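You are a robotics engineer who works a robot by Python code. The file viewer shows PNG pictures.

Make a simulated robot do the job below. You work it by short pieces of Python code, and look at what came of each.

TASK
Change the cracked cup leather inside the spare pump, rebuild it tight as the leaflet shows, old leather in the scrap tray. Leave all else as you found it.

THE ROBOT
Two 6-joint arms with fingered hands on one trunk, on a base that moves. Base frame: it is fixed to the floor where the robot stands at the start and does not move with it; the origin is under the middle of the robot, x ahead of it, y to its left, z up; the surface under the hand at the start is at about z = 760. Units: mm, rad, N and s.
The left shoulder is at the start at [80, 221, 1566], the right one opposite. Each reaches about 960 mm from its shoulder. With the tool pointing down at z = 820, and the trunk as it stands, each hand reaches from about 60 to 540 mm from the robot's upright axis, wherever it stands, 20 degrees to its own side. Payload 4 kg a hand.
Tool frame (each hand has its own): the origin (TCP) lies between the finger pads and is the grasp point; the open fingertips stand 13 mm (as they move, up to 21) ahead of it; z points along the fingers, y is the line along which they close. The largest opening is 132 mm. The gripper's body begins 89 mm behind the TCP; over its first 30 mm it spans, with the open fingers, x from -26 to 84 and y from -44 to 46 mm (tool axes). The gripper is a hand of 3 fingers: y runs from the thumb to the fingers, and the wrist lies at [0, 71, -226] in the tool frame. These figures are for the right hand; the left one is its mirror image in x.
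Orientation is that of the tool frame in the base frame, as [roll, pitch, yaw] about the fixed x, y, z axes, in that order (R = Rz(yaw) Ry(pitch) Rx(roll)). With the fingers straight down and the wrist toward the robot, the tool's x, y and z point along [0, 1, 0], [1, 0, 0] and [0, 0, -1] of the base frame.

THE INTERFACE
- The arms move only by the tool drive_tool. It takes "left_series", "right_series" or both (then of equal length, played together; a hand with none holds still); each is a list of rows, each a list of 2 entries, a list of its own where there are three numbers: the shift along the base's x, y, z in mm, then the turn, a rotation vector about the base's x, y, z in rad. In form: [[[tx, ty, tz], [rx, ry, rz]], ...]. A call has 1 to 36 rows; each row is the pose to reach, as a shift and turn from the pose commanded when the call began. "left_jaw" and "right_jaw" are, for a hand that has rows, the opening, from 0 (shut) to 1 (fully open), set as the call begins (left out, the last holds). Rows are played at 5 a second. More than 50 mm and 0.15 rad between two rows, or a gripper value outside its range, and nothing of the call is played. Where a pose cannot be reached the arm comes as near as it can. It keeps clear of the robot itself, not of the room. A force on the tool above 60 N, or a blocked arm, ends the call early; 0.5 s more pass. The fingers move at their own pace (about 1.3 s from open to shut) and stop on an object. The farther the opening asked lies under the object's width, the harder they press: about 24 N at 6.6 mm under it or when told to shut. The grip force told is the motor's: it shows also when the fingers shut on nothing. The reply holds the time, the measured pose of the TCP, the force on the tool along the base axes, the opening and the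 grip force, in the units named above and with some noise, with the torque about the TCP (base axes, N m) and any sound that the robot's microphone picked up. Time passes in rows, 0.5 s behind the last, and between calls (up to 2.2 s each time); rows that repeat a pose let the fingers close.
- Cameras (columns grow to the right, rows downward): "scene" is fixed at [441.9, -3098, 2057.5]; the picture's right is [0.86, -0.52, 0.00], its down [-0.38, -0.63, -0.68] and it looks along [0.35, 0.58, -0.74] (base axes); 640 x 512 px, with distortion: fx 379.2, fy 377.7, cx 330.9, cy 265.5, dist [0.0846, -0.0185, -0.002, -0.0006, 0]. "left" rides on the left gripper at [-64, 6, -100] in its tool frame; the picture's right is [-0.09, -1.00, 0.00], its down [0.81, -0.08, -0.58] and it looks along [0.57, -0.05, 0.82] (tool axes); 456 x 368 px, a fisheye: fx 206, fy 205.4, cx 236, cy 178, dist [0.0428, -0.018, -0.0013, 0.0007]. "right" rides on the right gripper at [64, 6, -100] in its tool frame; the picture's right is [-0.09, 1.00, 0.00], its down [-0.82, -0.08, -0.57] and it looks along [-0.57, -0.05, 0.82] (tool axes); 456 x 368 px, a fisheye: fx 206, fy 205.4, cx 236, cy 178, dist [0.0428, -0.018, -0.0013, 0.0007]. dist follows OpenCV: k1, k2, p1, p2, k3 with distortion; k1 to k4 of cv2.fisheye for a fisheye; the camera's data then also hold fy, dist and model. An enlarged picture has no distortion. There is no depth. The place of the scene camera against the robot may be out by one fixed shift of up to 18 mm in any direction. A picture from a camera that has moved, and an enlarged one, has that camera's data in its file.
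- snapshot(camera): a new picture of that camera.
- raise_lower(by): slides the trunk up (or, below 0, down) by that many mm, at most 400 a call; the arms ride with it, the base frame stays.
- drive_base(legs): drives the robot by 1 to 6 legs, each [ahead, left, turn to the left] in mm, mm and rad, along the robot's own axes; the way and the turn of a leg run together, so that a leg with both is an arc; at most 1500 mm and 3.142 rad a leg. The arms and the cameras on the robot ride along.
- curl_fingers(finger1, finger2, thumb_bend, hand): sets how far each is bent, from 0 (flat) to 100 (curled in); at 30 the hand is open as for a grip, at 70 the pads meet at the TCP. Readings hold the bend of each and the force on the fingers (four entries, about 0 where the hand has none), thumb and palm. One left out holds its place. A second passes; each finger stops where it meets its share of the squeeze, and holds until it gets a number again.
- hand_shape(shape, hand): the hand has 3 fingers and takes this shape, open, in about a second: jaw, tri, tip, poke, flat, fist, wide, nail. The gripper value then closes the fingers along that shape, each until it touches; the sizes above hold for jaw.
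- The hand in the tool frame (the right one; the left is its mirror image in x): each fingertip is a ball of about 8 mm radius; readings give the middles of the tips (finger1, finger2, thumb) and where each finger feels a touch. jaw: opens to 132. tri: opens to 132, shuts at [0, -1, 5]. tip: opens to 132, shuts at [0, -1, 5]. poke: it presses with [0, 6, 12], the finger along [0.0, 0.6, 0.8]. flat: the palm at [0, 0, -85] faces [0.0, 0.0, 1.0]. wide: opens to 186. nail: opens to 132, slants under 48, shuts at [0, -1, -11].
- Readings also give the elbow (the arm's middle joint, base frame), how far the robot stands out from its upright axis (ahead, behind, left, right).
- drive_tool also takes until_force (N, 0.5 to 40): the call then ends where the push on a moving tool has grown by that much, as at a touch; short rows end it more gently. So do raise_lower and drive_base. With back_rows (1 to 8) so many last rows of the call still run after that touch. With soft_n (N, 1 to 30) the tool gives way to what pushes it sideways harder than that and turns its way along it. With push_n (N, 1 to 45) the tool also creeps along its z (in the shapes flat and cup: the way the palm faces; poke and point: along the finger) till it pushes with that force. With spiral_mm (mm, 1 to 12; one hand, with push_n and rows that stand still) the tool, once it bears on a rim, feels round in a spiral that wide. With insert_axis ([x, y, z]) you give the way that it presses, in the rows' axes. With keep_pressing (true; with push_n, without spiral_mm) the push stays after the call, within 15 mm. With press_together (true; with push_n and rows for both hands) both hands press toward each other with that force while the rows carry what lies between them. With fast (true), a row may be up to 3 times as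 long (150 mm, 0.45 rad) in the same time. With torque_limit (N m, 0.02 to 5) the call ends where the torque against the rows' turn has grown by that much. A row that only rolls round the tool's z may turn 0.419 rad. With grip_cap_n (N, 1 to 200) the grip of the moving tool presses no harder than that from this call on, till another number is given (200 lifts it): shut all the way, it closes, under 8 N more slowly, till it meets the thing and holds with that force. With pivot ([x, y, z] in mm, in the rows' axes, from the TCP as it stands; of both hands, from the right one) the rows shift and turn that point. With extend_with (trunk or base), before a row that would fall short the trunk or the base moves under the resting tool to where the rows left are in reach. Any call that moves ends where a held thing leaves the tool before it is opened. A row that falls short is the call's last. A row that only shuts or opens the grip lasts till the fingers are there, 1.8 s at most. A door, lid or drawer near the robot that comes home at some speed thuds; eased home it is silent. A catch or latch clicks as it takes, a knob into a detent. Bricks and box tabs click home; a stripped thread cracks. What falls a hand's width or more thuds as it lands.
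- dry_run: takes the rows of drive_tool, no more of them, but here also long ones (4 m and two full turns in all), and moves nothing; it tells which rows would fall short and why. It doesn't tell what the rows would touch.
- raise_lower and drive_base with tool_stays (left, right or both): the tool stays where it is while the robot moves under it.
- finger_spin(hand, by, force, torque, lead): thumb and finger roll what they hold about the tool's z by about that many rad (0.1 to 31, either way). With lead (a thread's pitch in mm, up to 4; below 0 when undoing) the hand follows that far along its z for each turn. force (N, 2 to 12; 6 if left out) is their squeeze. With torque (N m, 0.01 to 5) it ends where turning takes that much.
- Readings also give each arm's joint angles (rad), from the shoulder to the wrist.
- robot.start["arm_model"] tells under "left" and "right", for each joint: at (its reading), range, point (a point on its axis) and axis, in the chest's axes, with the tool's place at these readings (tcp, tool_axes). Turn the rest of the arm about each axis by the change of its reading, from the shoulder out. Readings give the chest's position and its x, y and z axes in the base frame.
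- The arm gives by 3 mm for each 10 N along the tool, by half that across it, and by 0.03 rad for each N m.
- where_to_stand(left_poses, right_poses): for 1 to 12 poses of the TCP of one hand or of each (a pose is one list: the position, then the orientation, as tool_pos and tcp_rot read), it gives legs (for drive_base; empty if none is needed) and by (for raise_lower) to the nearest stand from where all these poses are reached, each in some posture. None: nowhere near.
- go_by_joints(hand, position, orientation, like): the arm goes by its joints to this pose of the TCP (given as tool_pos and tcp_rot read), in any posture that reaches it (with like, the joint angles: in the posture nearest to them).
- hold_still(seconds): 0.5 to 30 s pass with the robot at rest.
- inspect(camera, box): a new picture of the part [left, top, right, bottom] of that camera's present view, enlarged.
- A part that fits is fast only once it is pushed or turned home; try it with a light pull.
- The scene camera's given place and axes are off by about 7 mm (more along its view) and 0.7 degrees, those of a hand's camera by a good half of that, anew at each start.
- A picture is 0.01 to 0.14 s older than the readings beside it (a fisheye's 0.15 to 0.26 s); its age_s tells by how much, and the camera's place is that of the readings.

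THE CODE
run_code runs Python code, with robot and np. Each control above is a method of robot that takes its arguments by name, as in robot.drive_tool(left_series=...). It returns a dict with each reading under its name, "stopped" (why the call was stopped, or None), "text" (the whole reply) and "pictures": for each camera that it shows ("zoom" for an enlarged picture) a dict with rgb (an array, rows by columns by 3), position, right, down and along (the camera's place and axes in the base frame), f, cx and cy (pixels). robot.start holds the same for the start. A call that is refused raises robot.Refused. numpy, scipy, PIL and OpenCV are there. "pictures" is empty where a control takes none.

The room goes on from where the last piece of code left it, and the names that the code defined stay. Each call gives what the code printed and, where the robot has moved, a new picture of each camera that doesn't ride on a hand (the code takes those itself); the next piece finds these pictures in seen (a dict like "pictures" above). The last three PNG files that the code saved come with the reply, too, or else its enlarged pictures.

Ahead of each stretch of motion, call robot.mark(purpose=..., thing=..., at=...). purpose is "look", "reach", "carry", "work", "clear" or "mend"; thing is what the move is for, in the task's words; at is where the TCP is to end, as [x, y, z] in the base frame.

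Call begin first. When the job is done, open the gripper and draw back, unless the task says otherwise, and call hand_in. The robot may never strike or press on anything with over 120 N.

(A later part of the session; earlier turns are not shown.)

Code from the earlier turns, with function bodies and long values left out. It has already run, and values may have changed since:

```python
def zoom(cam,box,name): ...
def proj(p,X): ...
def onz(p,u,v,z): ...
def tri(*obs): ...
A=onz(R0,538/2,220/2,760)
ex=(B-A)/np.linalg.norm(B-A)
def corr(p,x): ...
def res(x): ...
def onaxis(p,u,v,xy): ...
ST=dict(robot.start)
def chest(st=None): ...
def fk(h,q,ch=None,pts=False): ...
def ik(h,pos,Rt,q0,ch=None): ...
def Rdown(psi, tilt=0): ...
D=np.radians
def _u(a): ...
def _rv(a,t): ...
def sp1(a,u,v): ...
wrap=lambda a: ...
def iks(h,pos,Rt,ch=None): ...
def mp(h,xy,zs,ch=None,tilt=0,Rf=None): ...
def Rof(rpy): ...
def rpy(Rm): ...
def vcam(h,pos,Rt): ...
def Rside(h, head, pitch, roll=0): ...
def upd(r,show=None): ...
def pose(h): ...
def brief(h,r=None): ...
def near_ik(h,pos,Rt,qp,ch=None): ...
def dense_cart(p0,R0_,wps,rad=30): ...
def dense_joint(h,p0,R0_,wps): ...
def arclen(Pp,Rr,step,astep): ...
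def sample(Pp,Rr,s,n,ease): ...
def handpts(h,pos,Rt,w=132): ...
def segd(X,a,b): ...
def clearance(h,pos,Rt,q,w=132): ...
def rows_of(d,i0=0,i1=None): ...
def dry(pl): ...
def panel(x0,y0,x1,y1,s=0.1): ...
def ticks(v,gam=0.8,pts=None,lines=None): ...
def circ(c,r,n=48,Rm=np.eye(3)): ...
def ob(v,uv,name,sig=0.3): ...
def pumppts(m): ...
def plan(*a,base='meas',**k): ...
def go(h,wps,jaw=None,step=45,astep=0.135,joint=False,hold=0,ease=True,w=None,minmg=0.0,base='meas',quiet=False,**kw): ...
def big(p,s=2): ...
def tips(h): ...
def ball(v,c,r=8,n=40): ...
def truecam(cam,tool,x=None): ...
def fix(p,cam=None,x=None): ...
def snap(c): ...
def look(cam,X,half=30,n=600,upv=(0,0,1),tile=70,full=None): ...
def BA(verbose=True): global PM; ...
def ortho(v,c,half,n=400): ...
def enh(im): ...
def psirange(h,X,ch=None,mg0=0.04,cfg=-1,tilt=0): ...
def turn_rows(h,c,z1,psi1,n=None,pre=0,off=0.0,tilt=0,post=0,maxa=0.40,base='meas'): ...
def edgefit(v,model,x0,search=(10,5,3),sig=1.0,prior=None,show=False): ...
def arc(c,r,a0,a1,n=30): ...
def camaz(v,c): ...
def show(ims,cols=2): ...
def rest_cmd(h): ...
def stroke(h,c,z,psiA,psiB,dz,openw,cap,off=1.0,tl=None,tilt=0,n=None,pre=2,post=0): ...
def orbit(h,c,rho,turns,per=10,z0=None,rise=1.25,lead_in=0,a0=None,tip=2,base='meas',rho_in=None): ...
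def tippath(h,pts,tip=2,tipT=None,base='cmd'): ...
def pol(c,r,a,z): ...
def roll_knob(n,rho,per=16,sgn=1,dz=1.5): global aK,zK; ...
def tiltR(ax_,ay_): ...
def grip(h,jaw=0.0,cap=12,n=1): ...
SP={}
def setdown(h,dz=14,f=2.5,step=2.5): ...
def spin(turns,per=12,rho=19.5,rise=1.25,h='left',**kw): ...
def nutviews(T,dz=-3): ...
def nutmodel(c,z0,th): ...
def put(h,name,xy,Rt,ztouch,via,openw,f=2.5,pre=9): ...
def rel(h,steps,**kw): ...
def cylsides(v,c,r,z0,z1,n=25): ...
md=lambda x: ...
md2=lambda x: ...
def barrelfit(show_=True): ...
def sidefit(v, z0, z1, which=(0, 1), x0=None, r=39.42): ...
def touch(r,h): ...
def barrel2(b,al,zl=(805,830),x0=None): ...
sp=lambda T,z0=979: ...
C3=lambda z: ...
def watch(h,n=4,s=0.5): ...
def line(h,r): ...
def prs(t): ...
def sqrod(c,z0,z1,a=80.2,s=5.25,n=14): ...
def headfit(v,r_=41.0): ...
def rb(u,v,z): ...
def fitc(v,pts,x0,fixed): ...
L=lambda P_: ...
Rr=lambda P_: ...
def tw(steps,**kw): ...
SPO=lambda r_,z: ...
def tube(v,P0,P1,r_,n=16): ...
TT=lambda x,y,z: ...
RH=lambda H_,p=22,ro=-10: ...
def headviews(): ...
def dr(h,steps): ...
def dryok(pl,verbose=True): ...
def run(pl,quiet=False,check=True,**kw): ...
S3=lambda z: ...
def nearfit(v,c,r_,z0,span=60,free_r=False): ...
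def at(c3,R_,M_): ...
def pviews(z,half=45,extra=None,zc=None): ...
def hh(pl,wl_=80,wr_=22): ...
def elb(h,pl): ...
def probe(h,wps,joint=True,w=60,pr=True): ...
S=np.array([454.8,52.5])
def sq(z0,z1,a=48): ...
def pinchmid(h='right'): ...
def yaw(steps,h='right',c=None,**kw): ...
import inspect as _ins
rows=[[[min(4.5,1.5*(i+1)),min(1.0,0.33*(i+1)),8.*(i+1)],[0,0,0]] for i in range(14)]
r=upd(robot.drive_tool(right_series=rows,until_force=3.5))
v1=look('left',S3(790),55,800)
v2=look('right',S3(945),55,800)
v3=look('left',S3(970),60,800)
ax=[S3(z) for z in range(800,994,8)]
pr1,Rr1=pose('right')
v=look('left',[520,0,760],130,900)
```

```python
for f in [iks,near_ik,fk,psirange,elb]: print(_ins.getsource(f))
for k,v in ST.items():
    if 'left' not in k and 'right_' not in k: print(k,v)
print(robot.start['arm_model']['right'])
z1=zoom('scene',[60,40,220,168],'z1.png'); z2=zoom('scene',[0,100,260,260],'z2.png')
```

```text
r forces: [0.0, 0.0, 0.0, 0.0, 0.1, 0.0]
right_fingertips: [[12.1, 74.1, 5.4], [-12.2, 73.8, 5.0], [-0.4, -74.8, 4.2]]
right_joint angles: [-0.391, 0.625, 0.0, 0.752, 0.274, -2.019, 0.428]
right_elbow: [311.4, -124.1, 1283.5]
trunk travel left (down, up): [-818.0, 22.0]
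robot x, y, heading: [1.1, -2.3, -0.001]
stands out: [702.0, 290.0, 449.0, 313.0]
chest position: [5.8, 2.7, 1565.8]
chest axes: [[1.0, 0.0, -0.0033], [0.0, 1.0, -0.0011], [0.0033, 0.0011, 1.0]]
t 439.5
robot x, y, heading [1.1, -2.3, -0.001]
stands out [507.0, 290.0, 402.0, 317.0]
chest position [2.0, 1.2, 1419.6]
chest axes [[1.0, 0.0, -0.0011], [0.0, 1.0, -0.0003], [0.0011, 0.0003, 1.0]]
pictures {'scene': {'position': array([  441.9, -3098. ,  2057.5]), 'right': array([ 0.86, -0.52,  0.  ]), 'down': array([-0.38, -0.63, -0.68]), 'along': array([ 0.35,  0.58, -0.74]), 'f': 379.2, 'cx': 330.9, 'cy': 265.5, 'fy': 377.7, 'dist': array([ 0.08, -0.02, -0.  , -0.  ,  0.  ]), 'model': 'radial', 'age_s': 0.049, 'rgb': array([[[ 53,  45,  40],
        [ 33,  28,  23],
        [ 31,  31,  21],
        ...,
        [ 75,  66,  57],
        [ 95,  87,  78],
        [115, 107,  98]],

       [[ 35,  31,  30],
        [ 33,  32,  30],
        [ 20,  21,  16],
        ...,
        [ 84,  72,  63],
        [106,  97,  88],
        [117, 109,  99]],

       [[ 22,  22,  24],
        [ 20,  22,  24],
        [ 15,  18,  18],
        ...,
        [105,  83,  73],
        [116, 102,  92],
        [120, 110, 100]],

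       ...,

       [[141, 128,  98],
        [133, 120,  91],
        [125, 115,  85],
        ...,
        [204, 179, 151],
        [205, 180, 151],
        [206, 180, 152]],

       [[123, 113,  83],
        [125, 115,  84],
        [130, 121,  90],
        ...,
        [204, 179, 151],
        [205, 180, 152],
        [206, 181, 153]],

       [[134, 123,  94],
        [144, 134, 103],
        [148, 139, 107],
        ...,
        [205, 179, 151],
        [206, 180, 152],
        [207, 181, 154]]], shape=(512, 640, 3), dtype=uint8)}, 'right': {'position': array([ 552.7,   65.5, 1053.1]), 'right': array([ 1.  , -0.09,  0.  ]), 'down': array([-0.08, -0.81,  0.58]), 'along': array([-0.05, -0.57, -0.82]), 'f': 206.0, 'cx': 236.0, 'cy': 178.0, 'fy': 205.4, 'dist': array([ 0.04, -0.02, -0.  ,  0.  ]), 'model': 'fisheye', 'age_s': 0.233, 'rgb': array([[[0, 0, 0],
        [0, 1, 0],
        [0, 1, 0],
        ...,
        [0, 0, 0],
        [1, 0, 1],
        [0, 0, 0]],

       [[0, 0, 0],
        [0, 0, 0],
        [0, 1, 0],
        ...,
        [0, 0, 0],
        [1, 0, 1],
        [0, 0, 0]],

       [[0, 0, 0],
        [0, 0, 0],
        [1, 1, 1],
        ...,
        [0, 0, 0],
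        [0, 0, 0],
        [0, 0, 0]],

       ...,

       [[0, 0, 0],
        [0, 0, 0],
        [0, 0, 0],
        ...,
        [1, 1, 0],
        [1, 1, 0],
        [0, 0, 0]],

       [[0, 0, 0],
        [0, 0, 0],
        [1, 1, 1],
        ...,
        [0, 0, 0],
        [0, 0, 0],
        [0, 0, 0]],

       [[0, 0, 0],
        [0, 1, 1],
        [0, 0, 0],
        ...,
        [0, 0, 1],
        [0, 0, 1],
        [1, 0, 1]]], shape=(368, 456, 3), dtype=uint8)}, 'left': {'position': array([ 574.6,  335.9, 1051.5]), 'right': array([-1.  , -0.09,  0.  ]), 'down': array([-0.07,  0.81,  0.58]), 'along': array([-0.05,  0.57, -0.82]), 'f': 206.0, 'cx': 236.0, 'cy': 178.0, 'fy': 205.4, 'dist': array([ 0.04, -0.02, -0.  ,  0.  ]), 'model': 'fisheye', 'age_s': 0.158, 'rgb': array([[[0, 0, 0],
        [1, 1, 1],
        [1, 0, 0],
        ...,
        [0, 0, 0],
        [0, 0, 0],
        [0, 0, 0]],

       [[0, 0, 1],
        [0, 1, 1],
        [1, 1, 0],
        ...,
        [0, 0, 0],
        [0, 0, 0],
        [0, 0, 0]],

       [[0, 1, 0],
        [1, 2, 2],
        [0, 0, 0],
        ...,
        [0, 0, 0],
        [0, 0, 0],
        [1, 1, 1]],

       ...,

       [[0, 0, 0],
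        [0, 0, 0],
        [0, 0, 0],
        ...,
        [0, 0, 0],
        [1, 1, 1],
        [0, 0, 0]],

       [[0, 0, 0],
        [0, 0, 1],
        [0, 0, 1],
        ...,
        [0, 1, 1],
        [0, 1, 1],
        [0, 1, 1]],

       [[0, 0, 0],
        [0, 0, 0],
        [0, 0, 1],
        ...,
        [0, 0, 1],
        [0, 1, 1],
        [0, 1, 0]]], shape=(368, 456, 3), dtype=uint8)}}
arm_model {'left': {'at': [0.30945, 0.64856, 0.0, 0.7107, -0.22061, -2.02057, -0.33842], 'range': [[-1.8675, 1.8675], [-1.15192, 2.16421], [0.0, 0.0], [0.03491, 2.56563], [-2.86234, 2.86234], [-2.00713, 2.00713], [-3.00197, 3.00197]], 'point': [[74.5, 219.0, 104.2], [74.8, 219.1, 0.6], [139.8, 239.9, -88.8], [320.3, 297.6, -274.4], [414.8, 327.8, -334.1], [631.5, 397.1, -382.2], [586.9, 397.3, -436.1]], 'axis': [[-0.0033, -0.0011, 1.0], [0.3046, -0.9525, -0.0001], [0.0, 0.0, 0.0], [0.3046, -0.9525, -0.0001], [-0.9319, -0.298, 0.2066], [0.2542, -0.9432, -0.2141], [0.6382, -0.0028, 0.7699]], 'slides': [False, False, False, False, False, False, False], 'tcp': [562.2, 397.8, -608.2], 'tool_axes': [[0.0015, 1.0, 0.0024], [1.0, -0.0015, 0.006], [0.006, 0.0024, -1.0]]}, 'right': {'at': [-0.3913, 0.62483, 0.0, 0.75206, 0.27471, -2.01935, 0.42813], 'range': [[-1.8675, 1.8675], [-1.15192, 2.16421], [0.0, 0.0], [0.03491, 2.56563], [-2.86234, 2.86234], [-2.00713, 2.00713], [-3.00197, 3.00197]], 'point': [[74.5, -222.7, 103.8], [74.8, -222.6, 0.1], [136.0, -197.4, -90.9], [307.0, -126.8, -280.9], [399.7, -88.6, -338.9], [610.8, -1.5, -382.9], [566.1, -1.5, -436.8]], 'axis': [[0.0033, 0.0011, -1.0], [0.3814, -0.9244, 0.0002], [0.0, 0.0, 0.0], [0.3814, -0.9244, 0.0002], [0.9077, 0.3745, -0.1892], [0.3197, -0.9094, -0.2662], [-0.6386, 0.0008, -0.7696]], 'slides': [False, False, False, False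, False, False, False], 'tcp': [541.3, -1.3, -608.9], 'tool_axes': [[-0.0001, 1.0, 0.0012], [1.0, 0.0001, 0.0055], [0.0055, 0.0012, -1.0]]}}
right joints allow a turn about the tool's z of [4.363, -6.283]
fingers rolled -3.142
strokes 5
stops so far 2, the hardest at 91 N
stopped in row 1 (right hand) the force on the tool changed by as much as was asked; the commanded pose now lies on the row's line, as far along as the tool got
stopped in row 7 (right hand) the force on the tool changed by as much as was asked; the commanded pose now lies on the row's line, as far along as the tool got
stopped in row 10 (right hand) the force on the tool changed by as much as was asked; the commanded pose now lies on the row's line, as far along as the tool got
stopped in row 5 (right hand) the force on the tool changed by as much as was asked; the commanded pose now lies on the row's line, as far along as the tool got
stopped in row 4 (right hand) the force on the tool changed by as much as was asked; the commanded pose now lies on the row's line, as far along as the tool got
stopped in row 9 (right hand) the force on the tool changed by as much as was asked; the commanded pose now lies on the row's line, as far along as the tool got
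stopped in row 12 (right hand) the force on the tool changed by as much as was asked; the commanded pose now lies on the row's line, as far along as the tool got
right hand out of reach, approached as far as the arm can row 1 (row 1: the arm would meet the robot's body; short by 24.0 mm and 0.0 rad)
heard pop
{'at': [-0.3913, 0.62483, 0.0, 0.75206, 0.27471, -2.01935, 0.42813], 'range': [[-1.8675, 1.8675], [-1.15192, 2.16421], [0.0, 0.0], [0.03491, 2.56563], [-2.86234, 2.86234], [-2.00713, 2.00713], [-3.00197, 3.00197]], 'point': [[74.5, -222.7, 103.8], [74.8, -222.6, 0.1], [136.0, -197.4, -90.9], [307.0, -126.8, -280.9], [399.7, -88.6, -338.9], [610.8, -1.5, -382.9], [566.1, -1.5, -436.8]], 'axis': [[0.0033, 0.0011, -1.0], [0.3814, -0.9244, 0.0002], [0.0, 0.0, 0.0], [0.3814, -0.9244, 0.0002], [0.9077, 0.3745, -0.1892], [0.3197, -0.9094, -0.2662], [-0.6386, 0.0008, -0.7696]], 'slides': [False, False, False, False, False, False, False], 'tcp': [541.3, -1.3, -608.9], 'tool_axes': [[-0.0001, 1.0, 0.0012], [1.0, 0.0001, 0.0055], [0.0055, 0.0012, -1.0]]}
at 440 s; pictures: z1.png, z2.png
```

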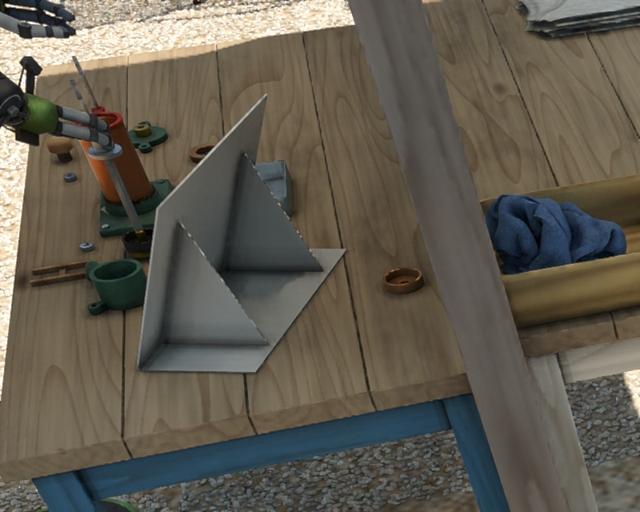

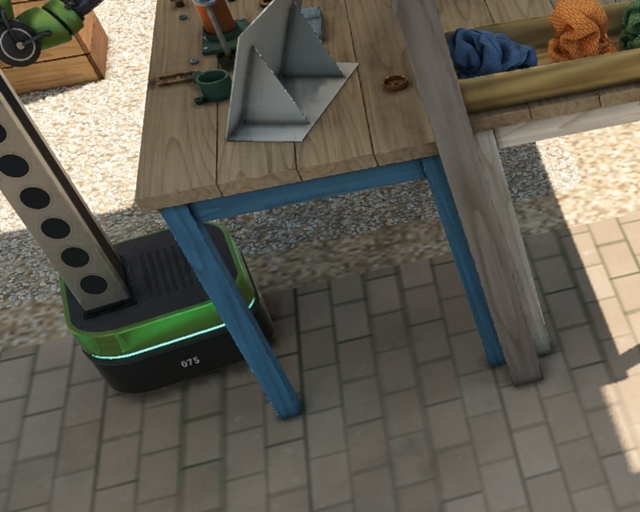

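```python
NL=np.array([805.,-308,778]); nb=np.array([-ex[1],ex[0],0]); nb*=np.sign(nb[0]); print(nb)
def d_prism(X):
    Y=X-A; u=Y@ex; b_=Y@nb; z=Y[:,2]; P2=np.c_[b_,z]; T=np.array([[0,0],[153,262],[190,0.]])
    d2=np.full(len(X),1e9)
    for i in range(3):
        a_,c_=T[i],T[(i+1)%3]; t=np.clip((P2-a_)@(c_-a_)/((c_-a_)@(c_-a_)),0,1); d2=np.minimum(d2,np.linalg.norm(P2-a_-t[:,None]*(c_-a_),axis=1))
    ins=(z>0)&(z<b_*262/153)&(z<(190-b_)*262/37); d2=np.where(ins,-d2,d2)
    du=np.maximum(np.maximum(-u,u-420),0)
    return np.where(du>0,np.hypot(du,np.maximum(d2,0)),d2)
d_wall=lambda X:(960+0.19*X[:,1]-X[:,0])*0.982
def cl2(h,pos,Rt,q,ch,w=85):
    X,r=handpts(h,pos,Rt,w); J=fk(h,q,ch,pts=True)[2]
    Xa=np.array([J[2]+(J[4]-J[2])*u for u in np.linspace(0,1,10)]+[J[1]+(J[2]-J[1])*u for u in np.linspace(0,1,5)])
    X=np.r_[X,Xa]; r=np.r_[r,[55]*10,[60]*5]
    return (d_prism(X)-r).min(),(d_wall(X)-r).min()
res={}
for dx in (0,50,100,150,200):
  for cz in (1420,1370,1320,1270,1220):
    ch=(np.array([2.+dx,1.2,cz]),np.eye(3))
    for p_ in (36,50,60,70,80,90):
      best=None
      for H_ in range(-120,121,15):
        for ro in range(-180,180,15):
          if p_==90 and H_!=0: continue
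          if p_<=50 and abs(ro)>15: continue
          Rt=RH(H_,p_,ro)
          for q,mg in iks('right',NL,Rt,ch):
            if mg<0.1 or q[5]>0: continue
            c=min(cl2('right',NL,Rt,q,ch))
            if best is None or c>best[0]: best=(round(c),H_,ro,round(mg,2))
      if best and best[0]>0: print(dx,cz,p_,best)
```

```text
[ 0.83 -0.56  0.  ]
50 1370 80 (4, -90, -30, 0.15)
50 1320 60 (2, 90, -165, 0.13)
50 1320 70 (5, -15, -45, 0.27)
50 1270 70 (13, 0, -75, 0.12)
50 1220 70 (5, 45, -75, 0.13)
50 1220 80 (7, -15, -45, 0.11)
100 1420 60 (14, 45, -105, 0.35)
100 1420 70 (21, 90, -135, 0.28)
100 1420 80 (29, -120, -60, 0.15)
100 1420 90 (2, 0, 60, 0.46)
100 1370 60 (21, 30, 0, 0.12)
100 1370 70 (25, 30, -90, 0.29)
100 1370 80 (16, 75, 105, 0.16)
100 1370 90 (1, 0, 30, 0.48)
100 1320 60 (26, 60, -60, 0.15)
100 1320 70 (26, -60, -120, 0.13)
100 1320 80 (13, 15, -15, 0.32)
100 1320 90 (9, 0, 0, 0.14)
100 1270 70 (3, -105, -120, 0.27)
100 1270 80 (3, 30, -30, 0.11)
150 1420 60 (32, 60, -75, 0.42)
150 1420 70 (39, 30, 0, 0.27)
150 1420 80 (35, -15, -150, 0.16)
150 1420 90 (9, 0, 15, 0.44)
150 1370 60 (15, 60, -45, 0.28)
150 1370 70 (25, 60, 45, 0.27)
150 1370 80 (19, 60, 45, 0.34)
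150 1370 90 (9, 0, -15, 0.37)
150 1320 50 (9, 60, 0, 0.11)
200 1420 36 (8, 45, -15, 0.31)
200 1420 60 (17, 60, 60, 0.35)
200 1420 70 (23, 60, 45, 0.32)
200 1420 80 (19, 60, 45, 0.32)
200 1420 90 (9, 0, -15, 0.34)
200 1370 60 (17, 75, 60, 0.17)
at 440 s; pictures: none, as the robot has not moved
```

```python
for dx in (100,150,200,250):
  for dy in (0,-60,-120):
    out=[]
    for cz in (1566,1520,1470,1420,1370,1320):
      ch=(np.array([2.+dx,1.2+dy,cz]),np.eye(3)); best=None
      for H_ in range(0,100,5):
        for ro in (-15,-10):
          Rt=RH(H_,37,ro)
          for q,mg in iks('right',NL+[0,0,2],Rt,ch):
            if mg<0.1: continue
            c=min(cl2('right',NL,Rt,q,ch))
            if best is None or c>best[0]: best=(round(c),H_,ro,round(mg,2),int(np.sign(q[5])))
      if best and best[0]>0: out.append((cz,best))
    print(dx,dy,out)
```

```text
100 0 []
100 -60 []
100 -120 []
150 0 [(1370, (10, 45, -10, 0.12, -1))]
150 -60 [(1420, (4, 40, -15, 0.24, 1)), (1320, (9, 65, -15, 0.14, -1))]
150 -120 [(1420, (20, 45, -10, 0.19, 1))]
200 0 [(1420, (12, 45, -10, 0.28, 1)), (1370, (14, 60, -15, 0.17, -1))]
200 -60 [(1420, (36, 55, -15, 0.26, -1)), (1370, (8, 65, -10, 0.11, -1))]
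200 -120 [(1470, (37, 45, -15, 0.29, -1)), (1420, (31, 60, -15, 0.32, 1))]
250 0 [(1470, (10, 40, -10, 0.4, -1)), (1420, (31, 60, -15, 0.21, 1))]
250 -60 [(1520, (15, 30, -10, 0.29, 1)), (1470, (36, 50, -10, 0.37, -1)), (1420, (15, 65, -15, 0.15, 1))]
250 -120 [(1520, (38, 40, -15, 0.29, -1)), (1470, (36, 55, -10, 0.33, 1)), (1420, (5, 65, -10, 0.14, -1))]
at 440 s; pictures: none, as the robot has not moved
```

```python
q=np.array(ST['right_joint angles'])
for xy in ((532,-6),(540,0),(548,10)):
  for H_ in (24,28,33):
    Rp=RH(H_,36,-12); p=np.array([*xy,788.]); q2,mg=near_ik('right',p,Rp,q)
    print(xy,H_,round(mg,2),{k:round(v) for k,v in clearance('right',p,Rp,q2,45).items() if v<60})
s=snap('scene'); print(onz(s,215,228,0), onz(s,121,240,0), onz(s,205,222,0))
```

```text
(532, -6) 24 1.0 {'head': 18, 'piston': 22, 'table': 12, 'leaflet': 29}
(532, -6) 28 0.92 {'head': 16, 'piston': 23, 'table': 12, 'leaflet': 29}
(532, -6) 33 0.82 {'head': 14, 'piston': 26, 'table': 12, 'leaflet': 28}
(540, 0) 24 1.01 {'head': 25, 'piston': 24, 'table': 12, 'leaflet': 27}
(540, 0) 28 0.93 {'head': 23, 'piston': 24, 'table': 12, 'leaflet': 26}
(540, 0) 33 0.83 {'head': 21, 'piston': 26, 'table': 12, 'leaflet': 25}
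(548, 10) 24 1.03 {'head': 34, 'piston': 19, 'table': 12, 'leaflet': 26}
(548, 10) 28 0.95 {'head': 32, 'piston': 24, 'table': 12, 'leaflet': 25}
(548, 10) 33 0.85 {'head': 30, 'piston': 26, 'table': 12, 'leaflet': 24}
[ 839.92 -647.31    0.  ] [ 186.17 -421.53    0.  ] [ 796.47 -536.37    0.  ]
at 440 s; pictures: none, as the robot has not moved
```

```python
robot.mark(purpose='carry',thing='follower',at=[545,6,789])
r=upd(robot.drive_tool(right_series=[[[0,0,z],[0,0,0]] for z in (8,20,33,46,58,70,80)])); line('right',r)
v2=look('right',pinchmid()-[0,0,10],50,800); v1=look('left',S3(790),55,800); v3=look('left',S3(1000),60,800)
show([ticks(v1,lines=[circ(S3(789.5),32.5),circ(S3(764),31.5)]),ticks(v2,pts=[S3(993)]),ticks(v3,lines=[circ(S3(993),4)])],3)
```

```text
441.4 [459.4, 56.5, 1035.9] F [0.1, 0.4, -2.1] mean  T [-0.02, 0.0, 0.02] w 19.6 gf 11.9 ff [0.1, 9.5, 0.0, 0.0, 9.5, 0.0] [-, [-10.2, 13.1, 4.8], [-1.9, -10.9, 3.3]]  
scaled 0.8125
at 441 s; pictures: scene, s117.png
```

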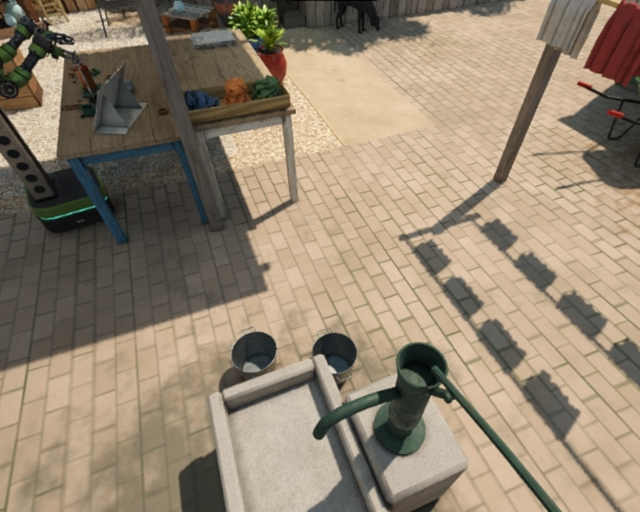

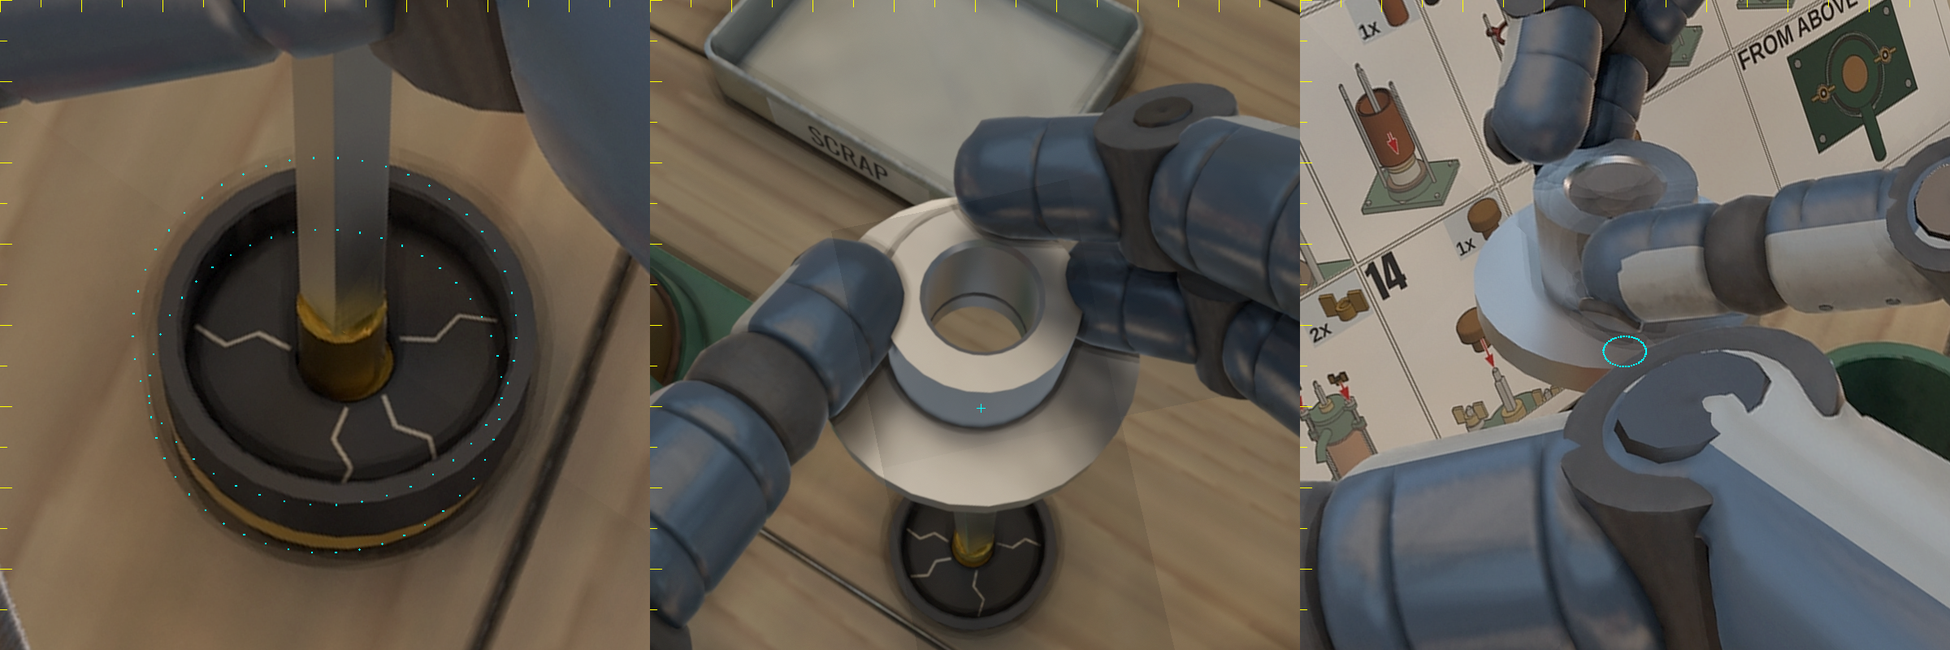

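```python
FOLREF=dict(v=v2,pose=pose('right'),left=v3,tips=tips('right'))
pr2,Rr2=pose('right')
wp=[(np.array([545,6,1030.]),Rr2,50),(np.array([545,6,799.]),Rr2)]
pl,ok=probe('right',wp,joint=False,w=22); assert ok
r=go('right',wp); line('right',r)
r=setdown('right',17,f=2.5); line('right',r)
v2=look('right',pinchmid()-[0,0,10],50,800); v1=look('right',S3(790),55,800); v3=look('left',pinchmid(),60,800)
show([ticks(v2),ticks(v1,lines=[circ(S3(789.5),32.5),circ(S3(764),31.5)]),ticks(v3)],3)
```

```text
ok 9 {'pump': 157, 'rod': 204, 'rodA': 99, 'rodB': 211, 'knob': 493, 'head': 36, 'piston': 24, 'table': 21, 'leaflet': 39} 0.35
right rows 9 min margin 0.35@0 max dq 0.13 q [-0.24 -0.03  0.    1.41  0.99 -1.09  0.41] {'head': 36, 'piston': 25, 'table': 21, 'leaflet': 40}
right t 443.7 pos [543.9   4.5 800.1] rpy [163.5 -52.3  48.3] F [-0.2, -0.7, -2.2] T [0.02, -0.01, 0.0] w 19.6 gf 12.2 ff [0.1, 9.4, 0.0, 0.1, 9.3, 0.0] | stopped: None
   ["right joints allow a turn about the tool's z of: [1.571, -4.189]", 'stops so far: 2, the hardest at 91 N']
443.7 [543.9, 4.5, 800.1] F [-0.2, -0.7, -2.2] mean  T [0.02, -0.01, 0.0] w 19.6 gf 12.2 ff [0.1, 9.4, 0.0, 0.1, 9.3, 0.0] [-, [-11.1, 13.3, 5.1], [-2.2, -10.5, 3.8]]  
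right t 445.7 pos [543.9   4.5 787.7] rpy [163.6 -52.1  48.4] F [-0.1, 1.5, -0.8] T [-0.02, 0.01, 0.01] w 19.9 gf 12.0 ff [0.0, 9.4, 0.1, 0.0, 9.9, 0.0] | stopped: stopped in row 7 (right hand): the force on the tool changed by as much as was asked; the commanded pose now lies on the row's line, as far along as the tool got
   ["right joints allow a turn about the tool's z of: [1.571, -4.189]", 'stops so far: 2, the hardest at 91 N', "stopped in row 7 (right hand): the force on the tool changed by as much as was asked; the commanded pose now lies on the row's line, as far along as the tool got"]
445.7 [543.9, 4.5, 787.7] F [-0.1, 1.5, -0.8] mean  T [-0.02, 0.01, 0.01] w 19.9 gf 12.0 ff [0.0, 9.4, 0.1, 0.0, 9.9, 0.0] [-, [-9.8, 12.7, 3.6], [-1.9, -11.7, 3.3]] stopped in row 7 (right hand): the force on the tool changed by as much as was asked; the commanded pose now lies on the row's line, as far along as the tool got 
scaled 0.8125
at 446 s; pictures: scene, s118.png
```

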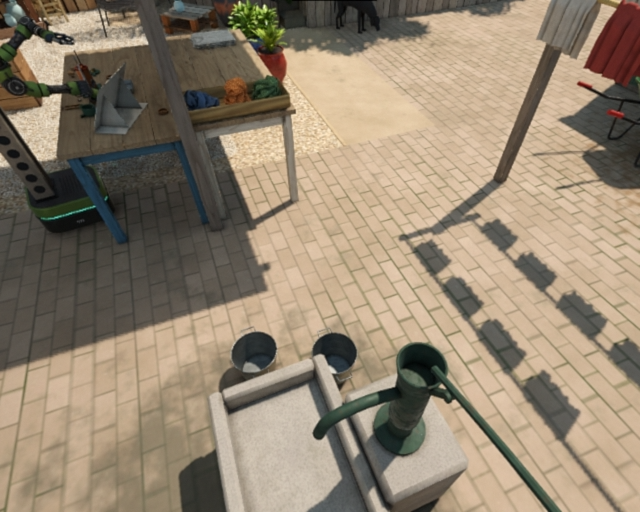

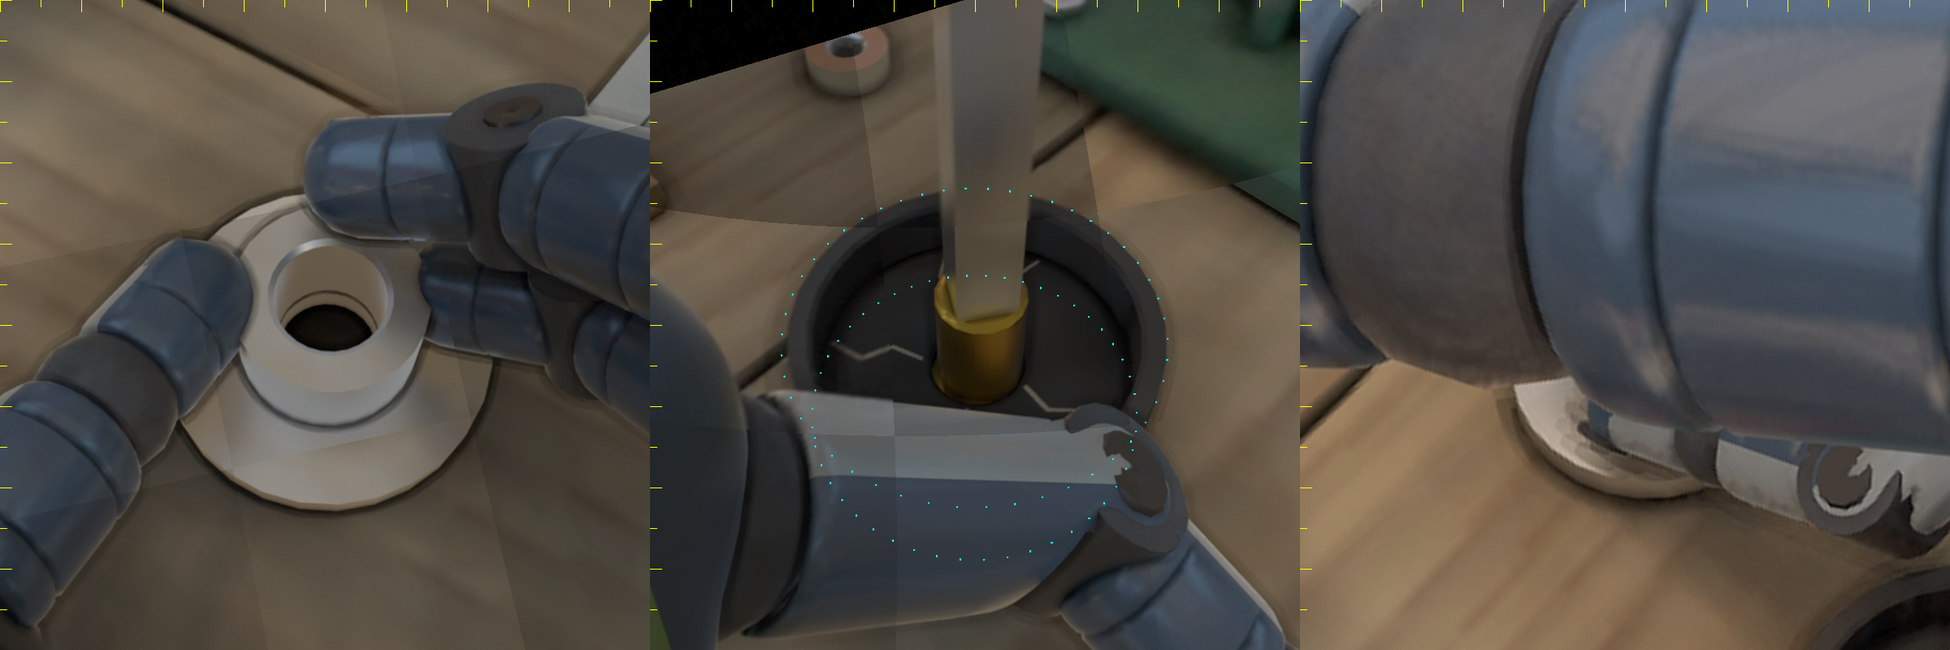

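```python
SP['follower']=pose('right'); FOLPARK=dict(v=v2,pose=pose('right'),tips=tips('right'))
print(ST['right_fingertips'])
RLe=RH(30,36,-8.5); ML=np.array([-6,0,9.])
pg=at(S3(781),RLe,ML); print(pg)
hd=np.array([np.cos(D(30)),np.sin(D(30)),0])
pf,Rf=pose('right')
pre=pg-hd*28+[0,0,26]
wp=[(pf+[-8,-5,30],Rf,15),(np.array([470,-38,835.]),RLe,40),(pre,RLe)]
for w_ in (45,86):
    pl,ok=probe('right',wp,joint=False,w=w_)
pl=plan(right=wp,step=10,w=86,verbose=False)
for p_,R_ in zip(pl['right']['P'],pl['right']['R']):
    X,rr=handpts('right',p_,R_,86); print(p_.round(0),(segd(X,S3(760),S3(993))-rr-7).min().round(0),end='; ')
```

```text
[[12.0, 10.3, 1.4], [-11.8, 18.2, 5.3], [0.4, -18.5, 4.7]]
[451.07  51.37 791.09]
  ok 6 {'pump': 128, 'rod': 176, 'rodA': 101, 'rodB': 216, 'knob': 448, 'head': 34, 'piston': 17, 'table': 31, 'leaflet': 37} 0.81
  ok 6 {'pump': 116, 'rod': 164, 'rodA': 92, 'rodB': 204, 'knob': 430, 'head': 34, 'piston': 11, 'table': 27, 'leaflet': 23} 0.81
[543.   4. 793.] 13.0; [540.   2. 802.] 12.0; [537.   0. 811.] 10.0; [531.  -3. 817.] 8.0; [523.  -8. 821.] 8.0; [515. -12. 823.] 11.0; [507. -17. 825.] 16.0; [499. -21. 827.] 20.0; [490. -25. 829.] 19.0; [481. -26. 830.] 20.0; [471. -24. 831.] 19.0; [463. -20. 830.] 18.0; [456. -13. 829.] 17.0; [451.  -5. 827.] 17.0; [446.   3. 825.] 19.0; [442.  11. 823.] 23.0; [437.  19. 821.] 29.0; [432.  28. 819.] 36.0; [429.  34. 818.] 38.0; [427.  37. 817.] 34.0;
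at 446 s; pictures: scene
```

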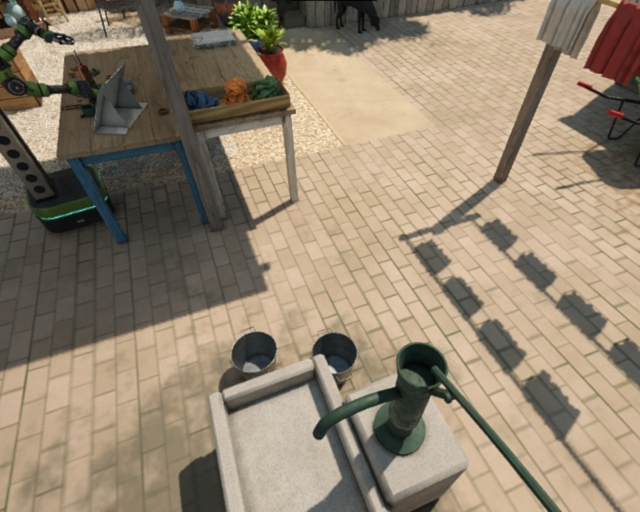

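```python
robot.mark(purpose='clear',thing='follower',at=list(pf+[-8,-5,30]))
r=upd(robot.drive_tool(right_series=[[[0,0,-0.5],[0,0,0]]],right_jaw=40/132,grip_cap_n=200)); line('right',r)
FOLPARK['open']=look('right',[547,5,780],50,800); FOLPARK['pose2']=pose('right')
robot.mark(purpose='reach',thing='old cup leather',at=list(pg))
wp=[(pf+[-5,-11,30],Rf,15),(np.array([470,-42,835.]),RLe,40),(pre,RLe)]
r=go('right',wp,jaw=82/132,step=32); print(ST['right_fingertips'])
v1=look('right',S3(785),55,900); v3=look('left',S3(785),55,900)
m=[circ(S3(789.5),32.5,80),circ(S3(764),31.5)]
show([ticks(FOLPARK['open']),ticks(v1,lines=m),ticks(v3,lines=m)],3)
```

```text
447.1 [544.1, 3.4, 787.8] F [0.3, 0.0, 0.5] mean  T [-0.01, 0.03, 0.01] w 39.0 gf 0.0 ff [0.1, 0.0, 0.0, 0.0, 0.0, 0.0]   
right rows 8 min margin 0.79@3 max dq 0.11 q [-0.44 -0.3   0.    1.71  0.99 -0.94  0.57] {'head': 33, 'piston': 15, 'table': 22, 'leaflet': 18}
right t 449.3 pos [425.8  39.4 815.6] rpy [168.3 -53.1  44.3] F [0.3, 0.6, -0.4] T [0.04, -0.02, 0.0] w 82.3 gf 0.2 ff [0.0, 0.1, 0.0, 0.0, 0.0, 0.1] | stopped: None
   ["right joints allow a turn about the tool's z of: [1.222, -4.712]", 'stops so far: 2, the hardest at 91 N']
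[[11.7, 48.7, 5.1], [-11.6, 47.6, 4.7], [-0.1, -49.3, 3.8]]
scaled 0.7222222222222222
at 449 s; pictures: scene, s119.png
```

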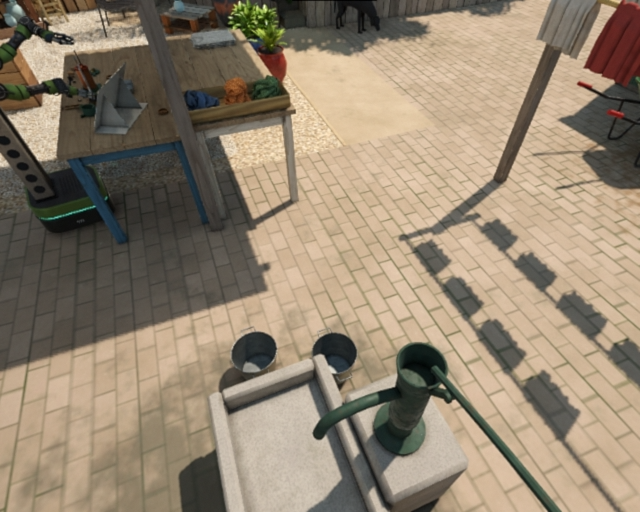

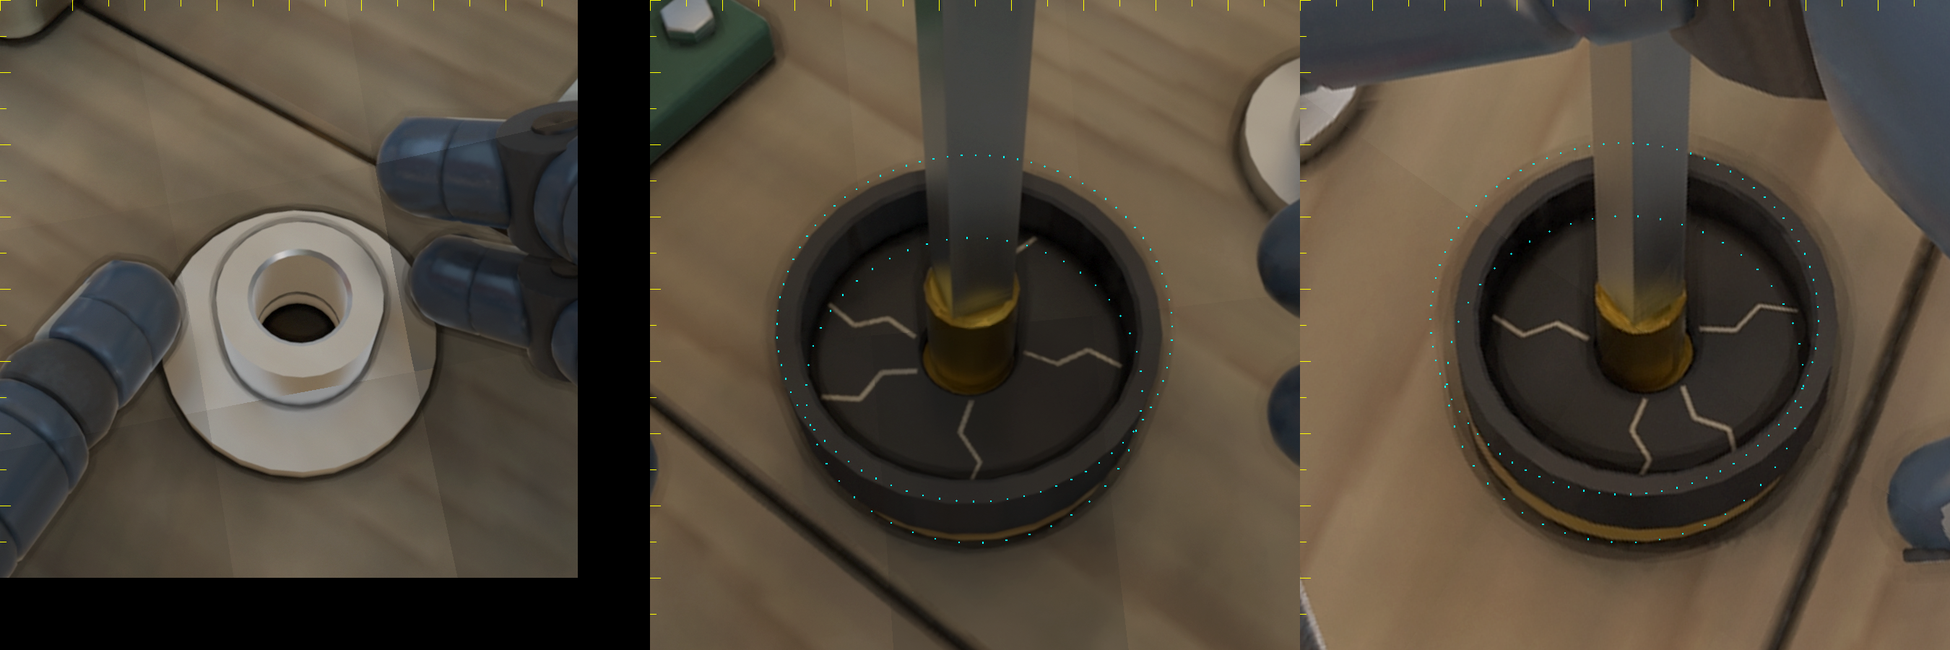

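```python
def rimfit(v,c0,r0=32,ri=28,search=(16,8,4),free=(1,1,1,1),skip=None):
    t=np.linspace(0,2*np.pi,90,endpoint=False)
    def model(x):
        return [np.c_[x[0]+r_*np.cos(t),x[1]+r_*np.sin(t),x[2]+0*t] for r_ in (x[3],x[3]-(r0-ri))]
    return edgefit(v,model,[*c0,r0],search=search,prior=[100 if f else 1e-3 for f in free])
k=0.72222
cR=((782+1162)/2-650)/k,((167+502)/2)/k; cL=((1458+1838)/2-1300)/k,((155+500)/2)/k
print(tri((fix(v1),*cR),(fix(v3),*cL)))
for z in (786,788,790):
    print(z,onz(fix(v1),*cR,z),onz(fix(v3),*cL,z))
x,e=rimfit(v1,[453.5,52.3,788],31.8,28.2,free=(1,1,1,0)); print(x,e)
show([ticks(v1,gam=0.6,lines=[circ(x[:3],x[3],80),circ(x[:3],x[3]-3.6,80)])],1)
```

```text
(array([451.51,  52.17, 786.  ]), [1.0, 1.0])
786 [452.47  51.79 786.  ] [450.67  52.75 786.  ]
788 [451.52  51.31 788.  ] [450.49  53.66 788.  ]
790 [450.58  50.82 790.  ] [450.31  54.56 790.  ]
[453.71  53.11 788.74  31.8 ] 0.7627004625587199
at 449 s; pictures: s120.png
```

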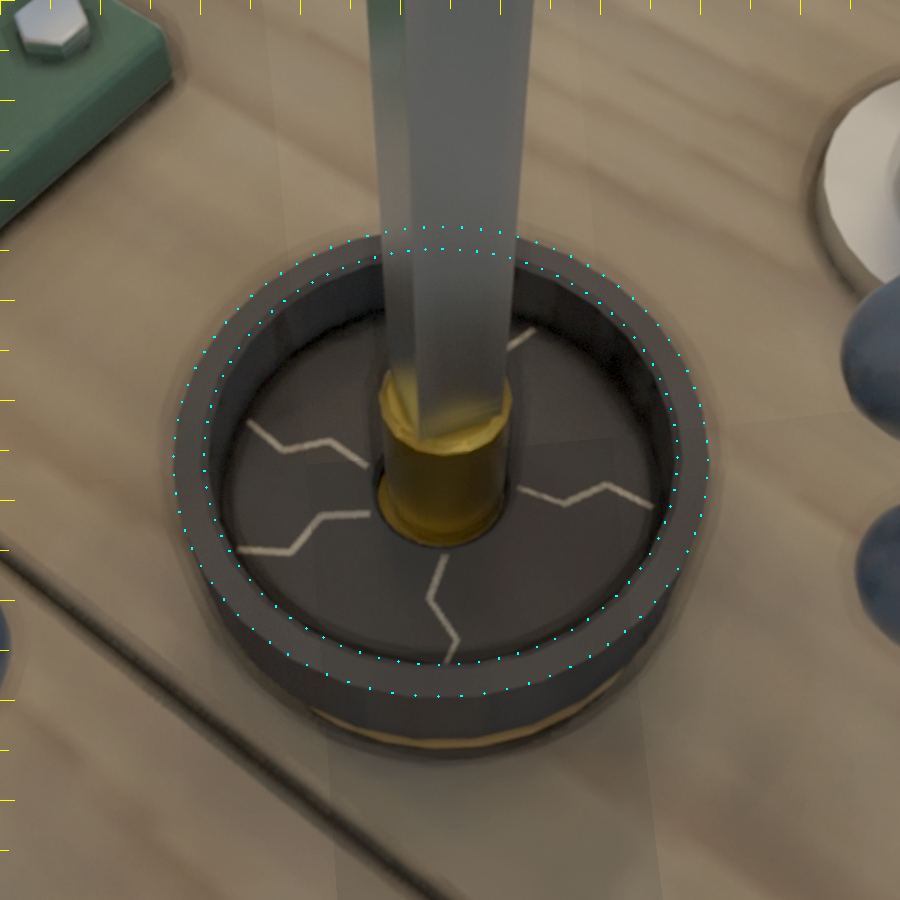

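```python
S_old=S.copy() if hasattr(S,'copy') else S
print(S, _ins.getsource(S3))
ML=np.array([-6,-0.5,4.4]); pg=at([453.6,53.0,780.5],RLe,ML); print(pg)
r=go('right',[(pg+[0,0,8]-hd*5,RLe,8),(pg,RLe)],step=14); print(tips('right'))
v1=look('right',[453.6,53,785],55,900); v3=look('left',[453.6,53,785],60,900)
x,e=rimfit(v1,[453.7,53.1,788.7],31.8,28.2,free=(1,1,1,0)); print(x,e, pinchmid())
show([ticks(v1,gam=0.6,lines=[circ(x[:3],x[3],80)]+[ball(v1,t) for t in tips('right')]),ticks(v3,gam=0.6,lines=[circ(x[:3],x[3],80)]+[ball(v3,t) for t in tips('right')])],2)
```

```text
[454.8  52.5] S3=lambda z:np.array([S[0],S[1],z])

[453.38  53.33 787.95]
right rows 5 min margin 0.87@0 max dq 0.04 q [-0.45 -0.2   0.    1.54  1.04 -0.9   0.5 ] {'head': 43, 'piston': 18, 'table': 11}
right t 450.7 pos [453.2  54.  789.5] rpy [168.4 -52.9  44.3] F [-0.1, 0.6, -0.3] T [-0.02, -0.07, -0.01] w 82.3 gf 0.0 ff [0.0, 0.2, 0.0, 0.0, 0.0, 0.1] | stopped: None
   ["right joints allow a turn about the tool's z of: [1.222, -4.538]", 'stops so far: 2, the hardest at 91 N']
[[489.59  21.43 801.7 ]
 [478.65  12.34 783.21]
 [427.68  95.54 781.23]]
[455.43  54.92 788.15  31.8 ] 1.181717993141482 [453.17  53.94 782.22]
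at 451 s; pictures: scene, s121.png
```

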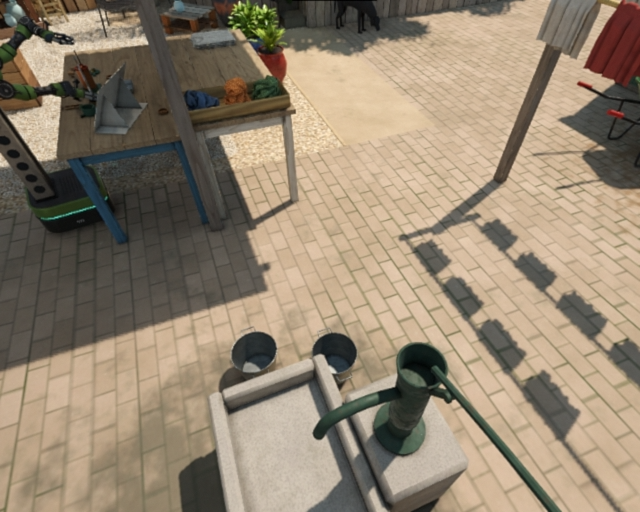

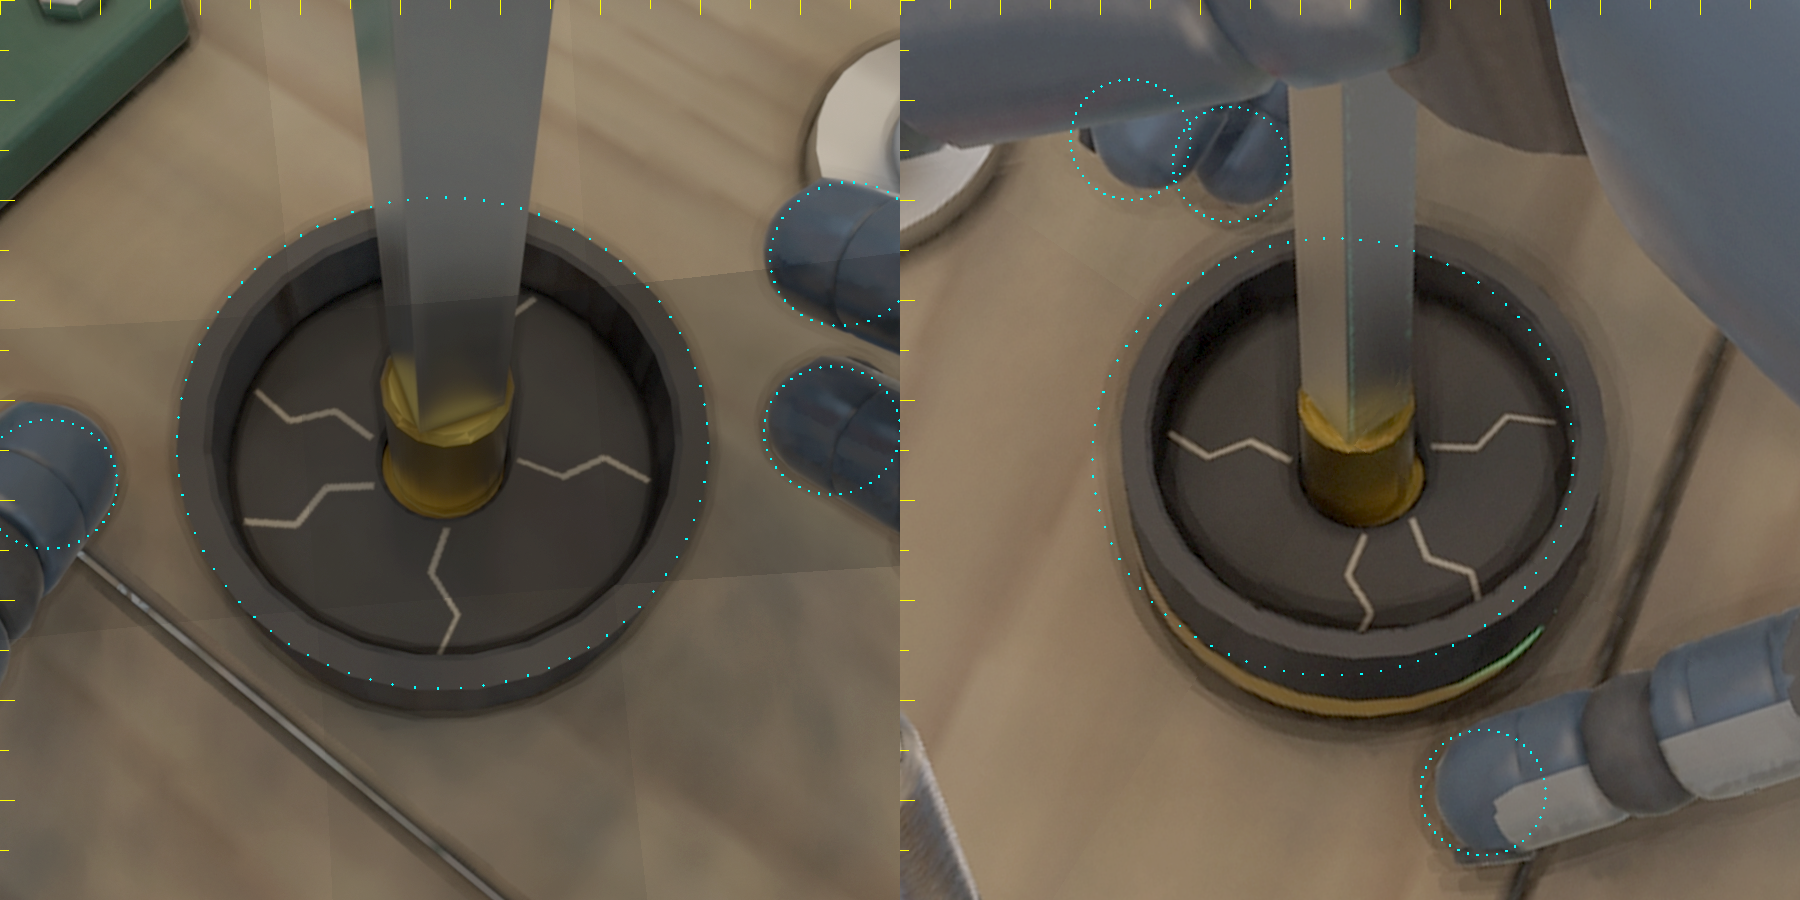

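```python
r=upd(robot.drive_tool(right_series=[[[2.2,0.5,-1.5],[0,0,0]]]*4,right_jaw=56/132,grip_cap_n=8)); line('right',r); print(tips('right'),pinchmid())
r=upd(robot.hold_still(seconds=0.5)) if ST['right_finger forces'][4]<2 else r; line('right',r)
v1=look('right',[453.6,53,785],55,900); v3=look('left',[453.6,53,785],60,900)
x,e=rimfit(v1,[455.4,54.9,788.2],31.8,28.2,free=(1,1,1,0)); print(x,e, pinchmid())
show([ticks(v1,gam=0.6,lines=[circ(x[:3],x[3],80)]+[ball(v1,t) for t in tips('right')]),ticks(v3,gam=0.6,lines=[circ(x[:3],x[3],80)]+[ball(v3,t) for t in tips('right')])],2)
```

```text
452.1 [455.7, 52.6, 788.4] F [0.1, 1.3, -0.2] mean [-0.15, 0.6, -0.02] T [0.02, -0.04, 0.0] w 54.9 gf 2.2 ff [0.0, 3.7, 0.0, 0.1, 4.3, 0.0] [-, [-11.2, 31.9, 5.0], [-0.4, -30.5, 4.4]]  
[[481.37  34.18 799.23]
 [475.59  18.12 780.23]
 [437.77  84.24 781.21]] [456.68  51.18 780.72]
452.1 [455.7, 52.6, 788.4] F [0.1, 1.3, -0.2] mean [-0.15, 0.6, -0.02] T [0.02, -0.04, 0.0] w 54.9 gf 2.2 ff [0.0, 3.7, 0.0, 0.1, 4.3, 0.0] [-, [-11.2, 31.9, 5.0], [-0.4, -30.5, 4.4]]  
[455.34  54.54 790.85  31.8 ] 1.1153385805876284 [456.68  51.18 780.72]
at 452 s; pictures: scene, s122.png
```

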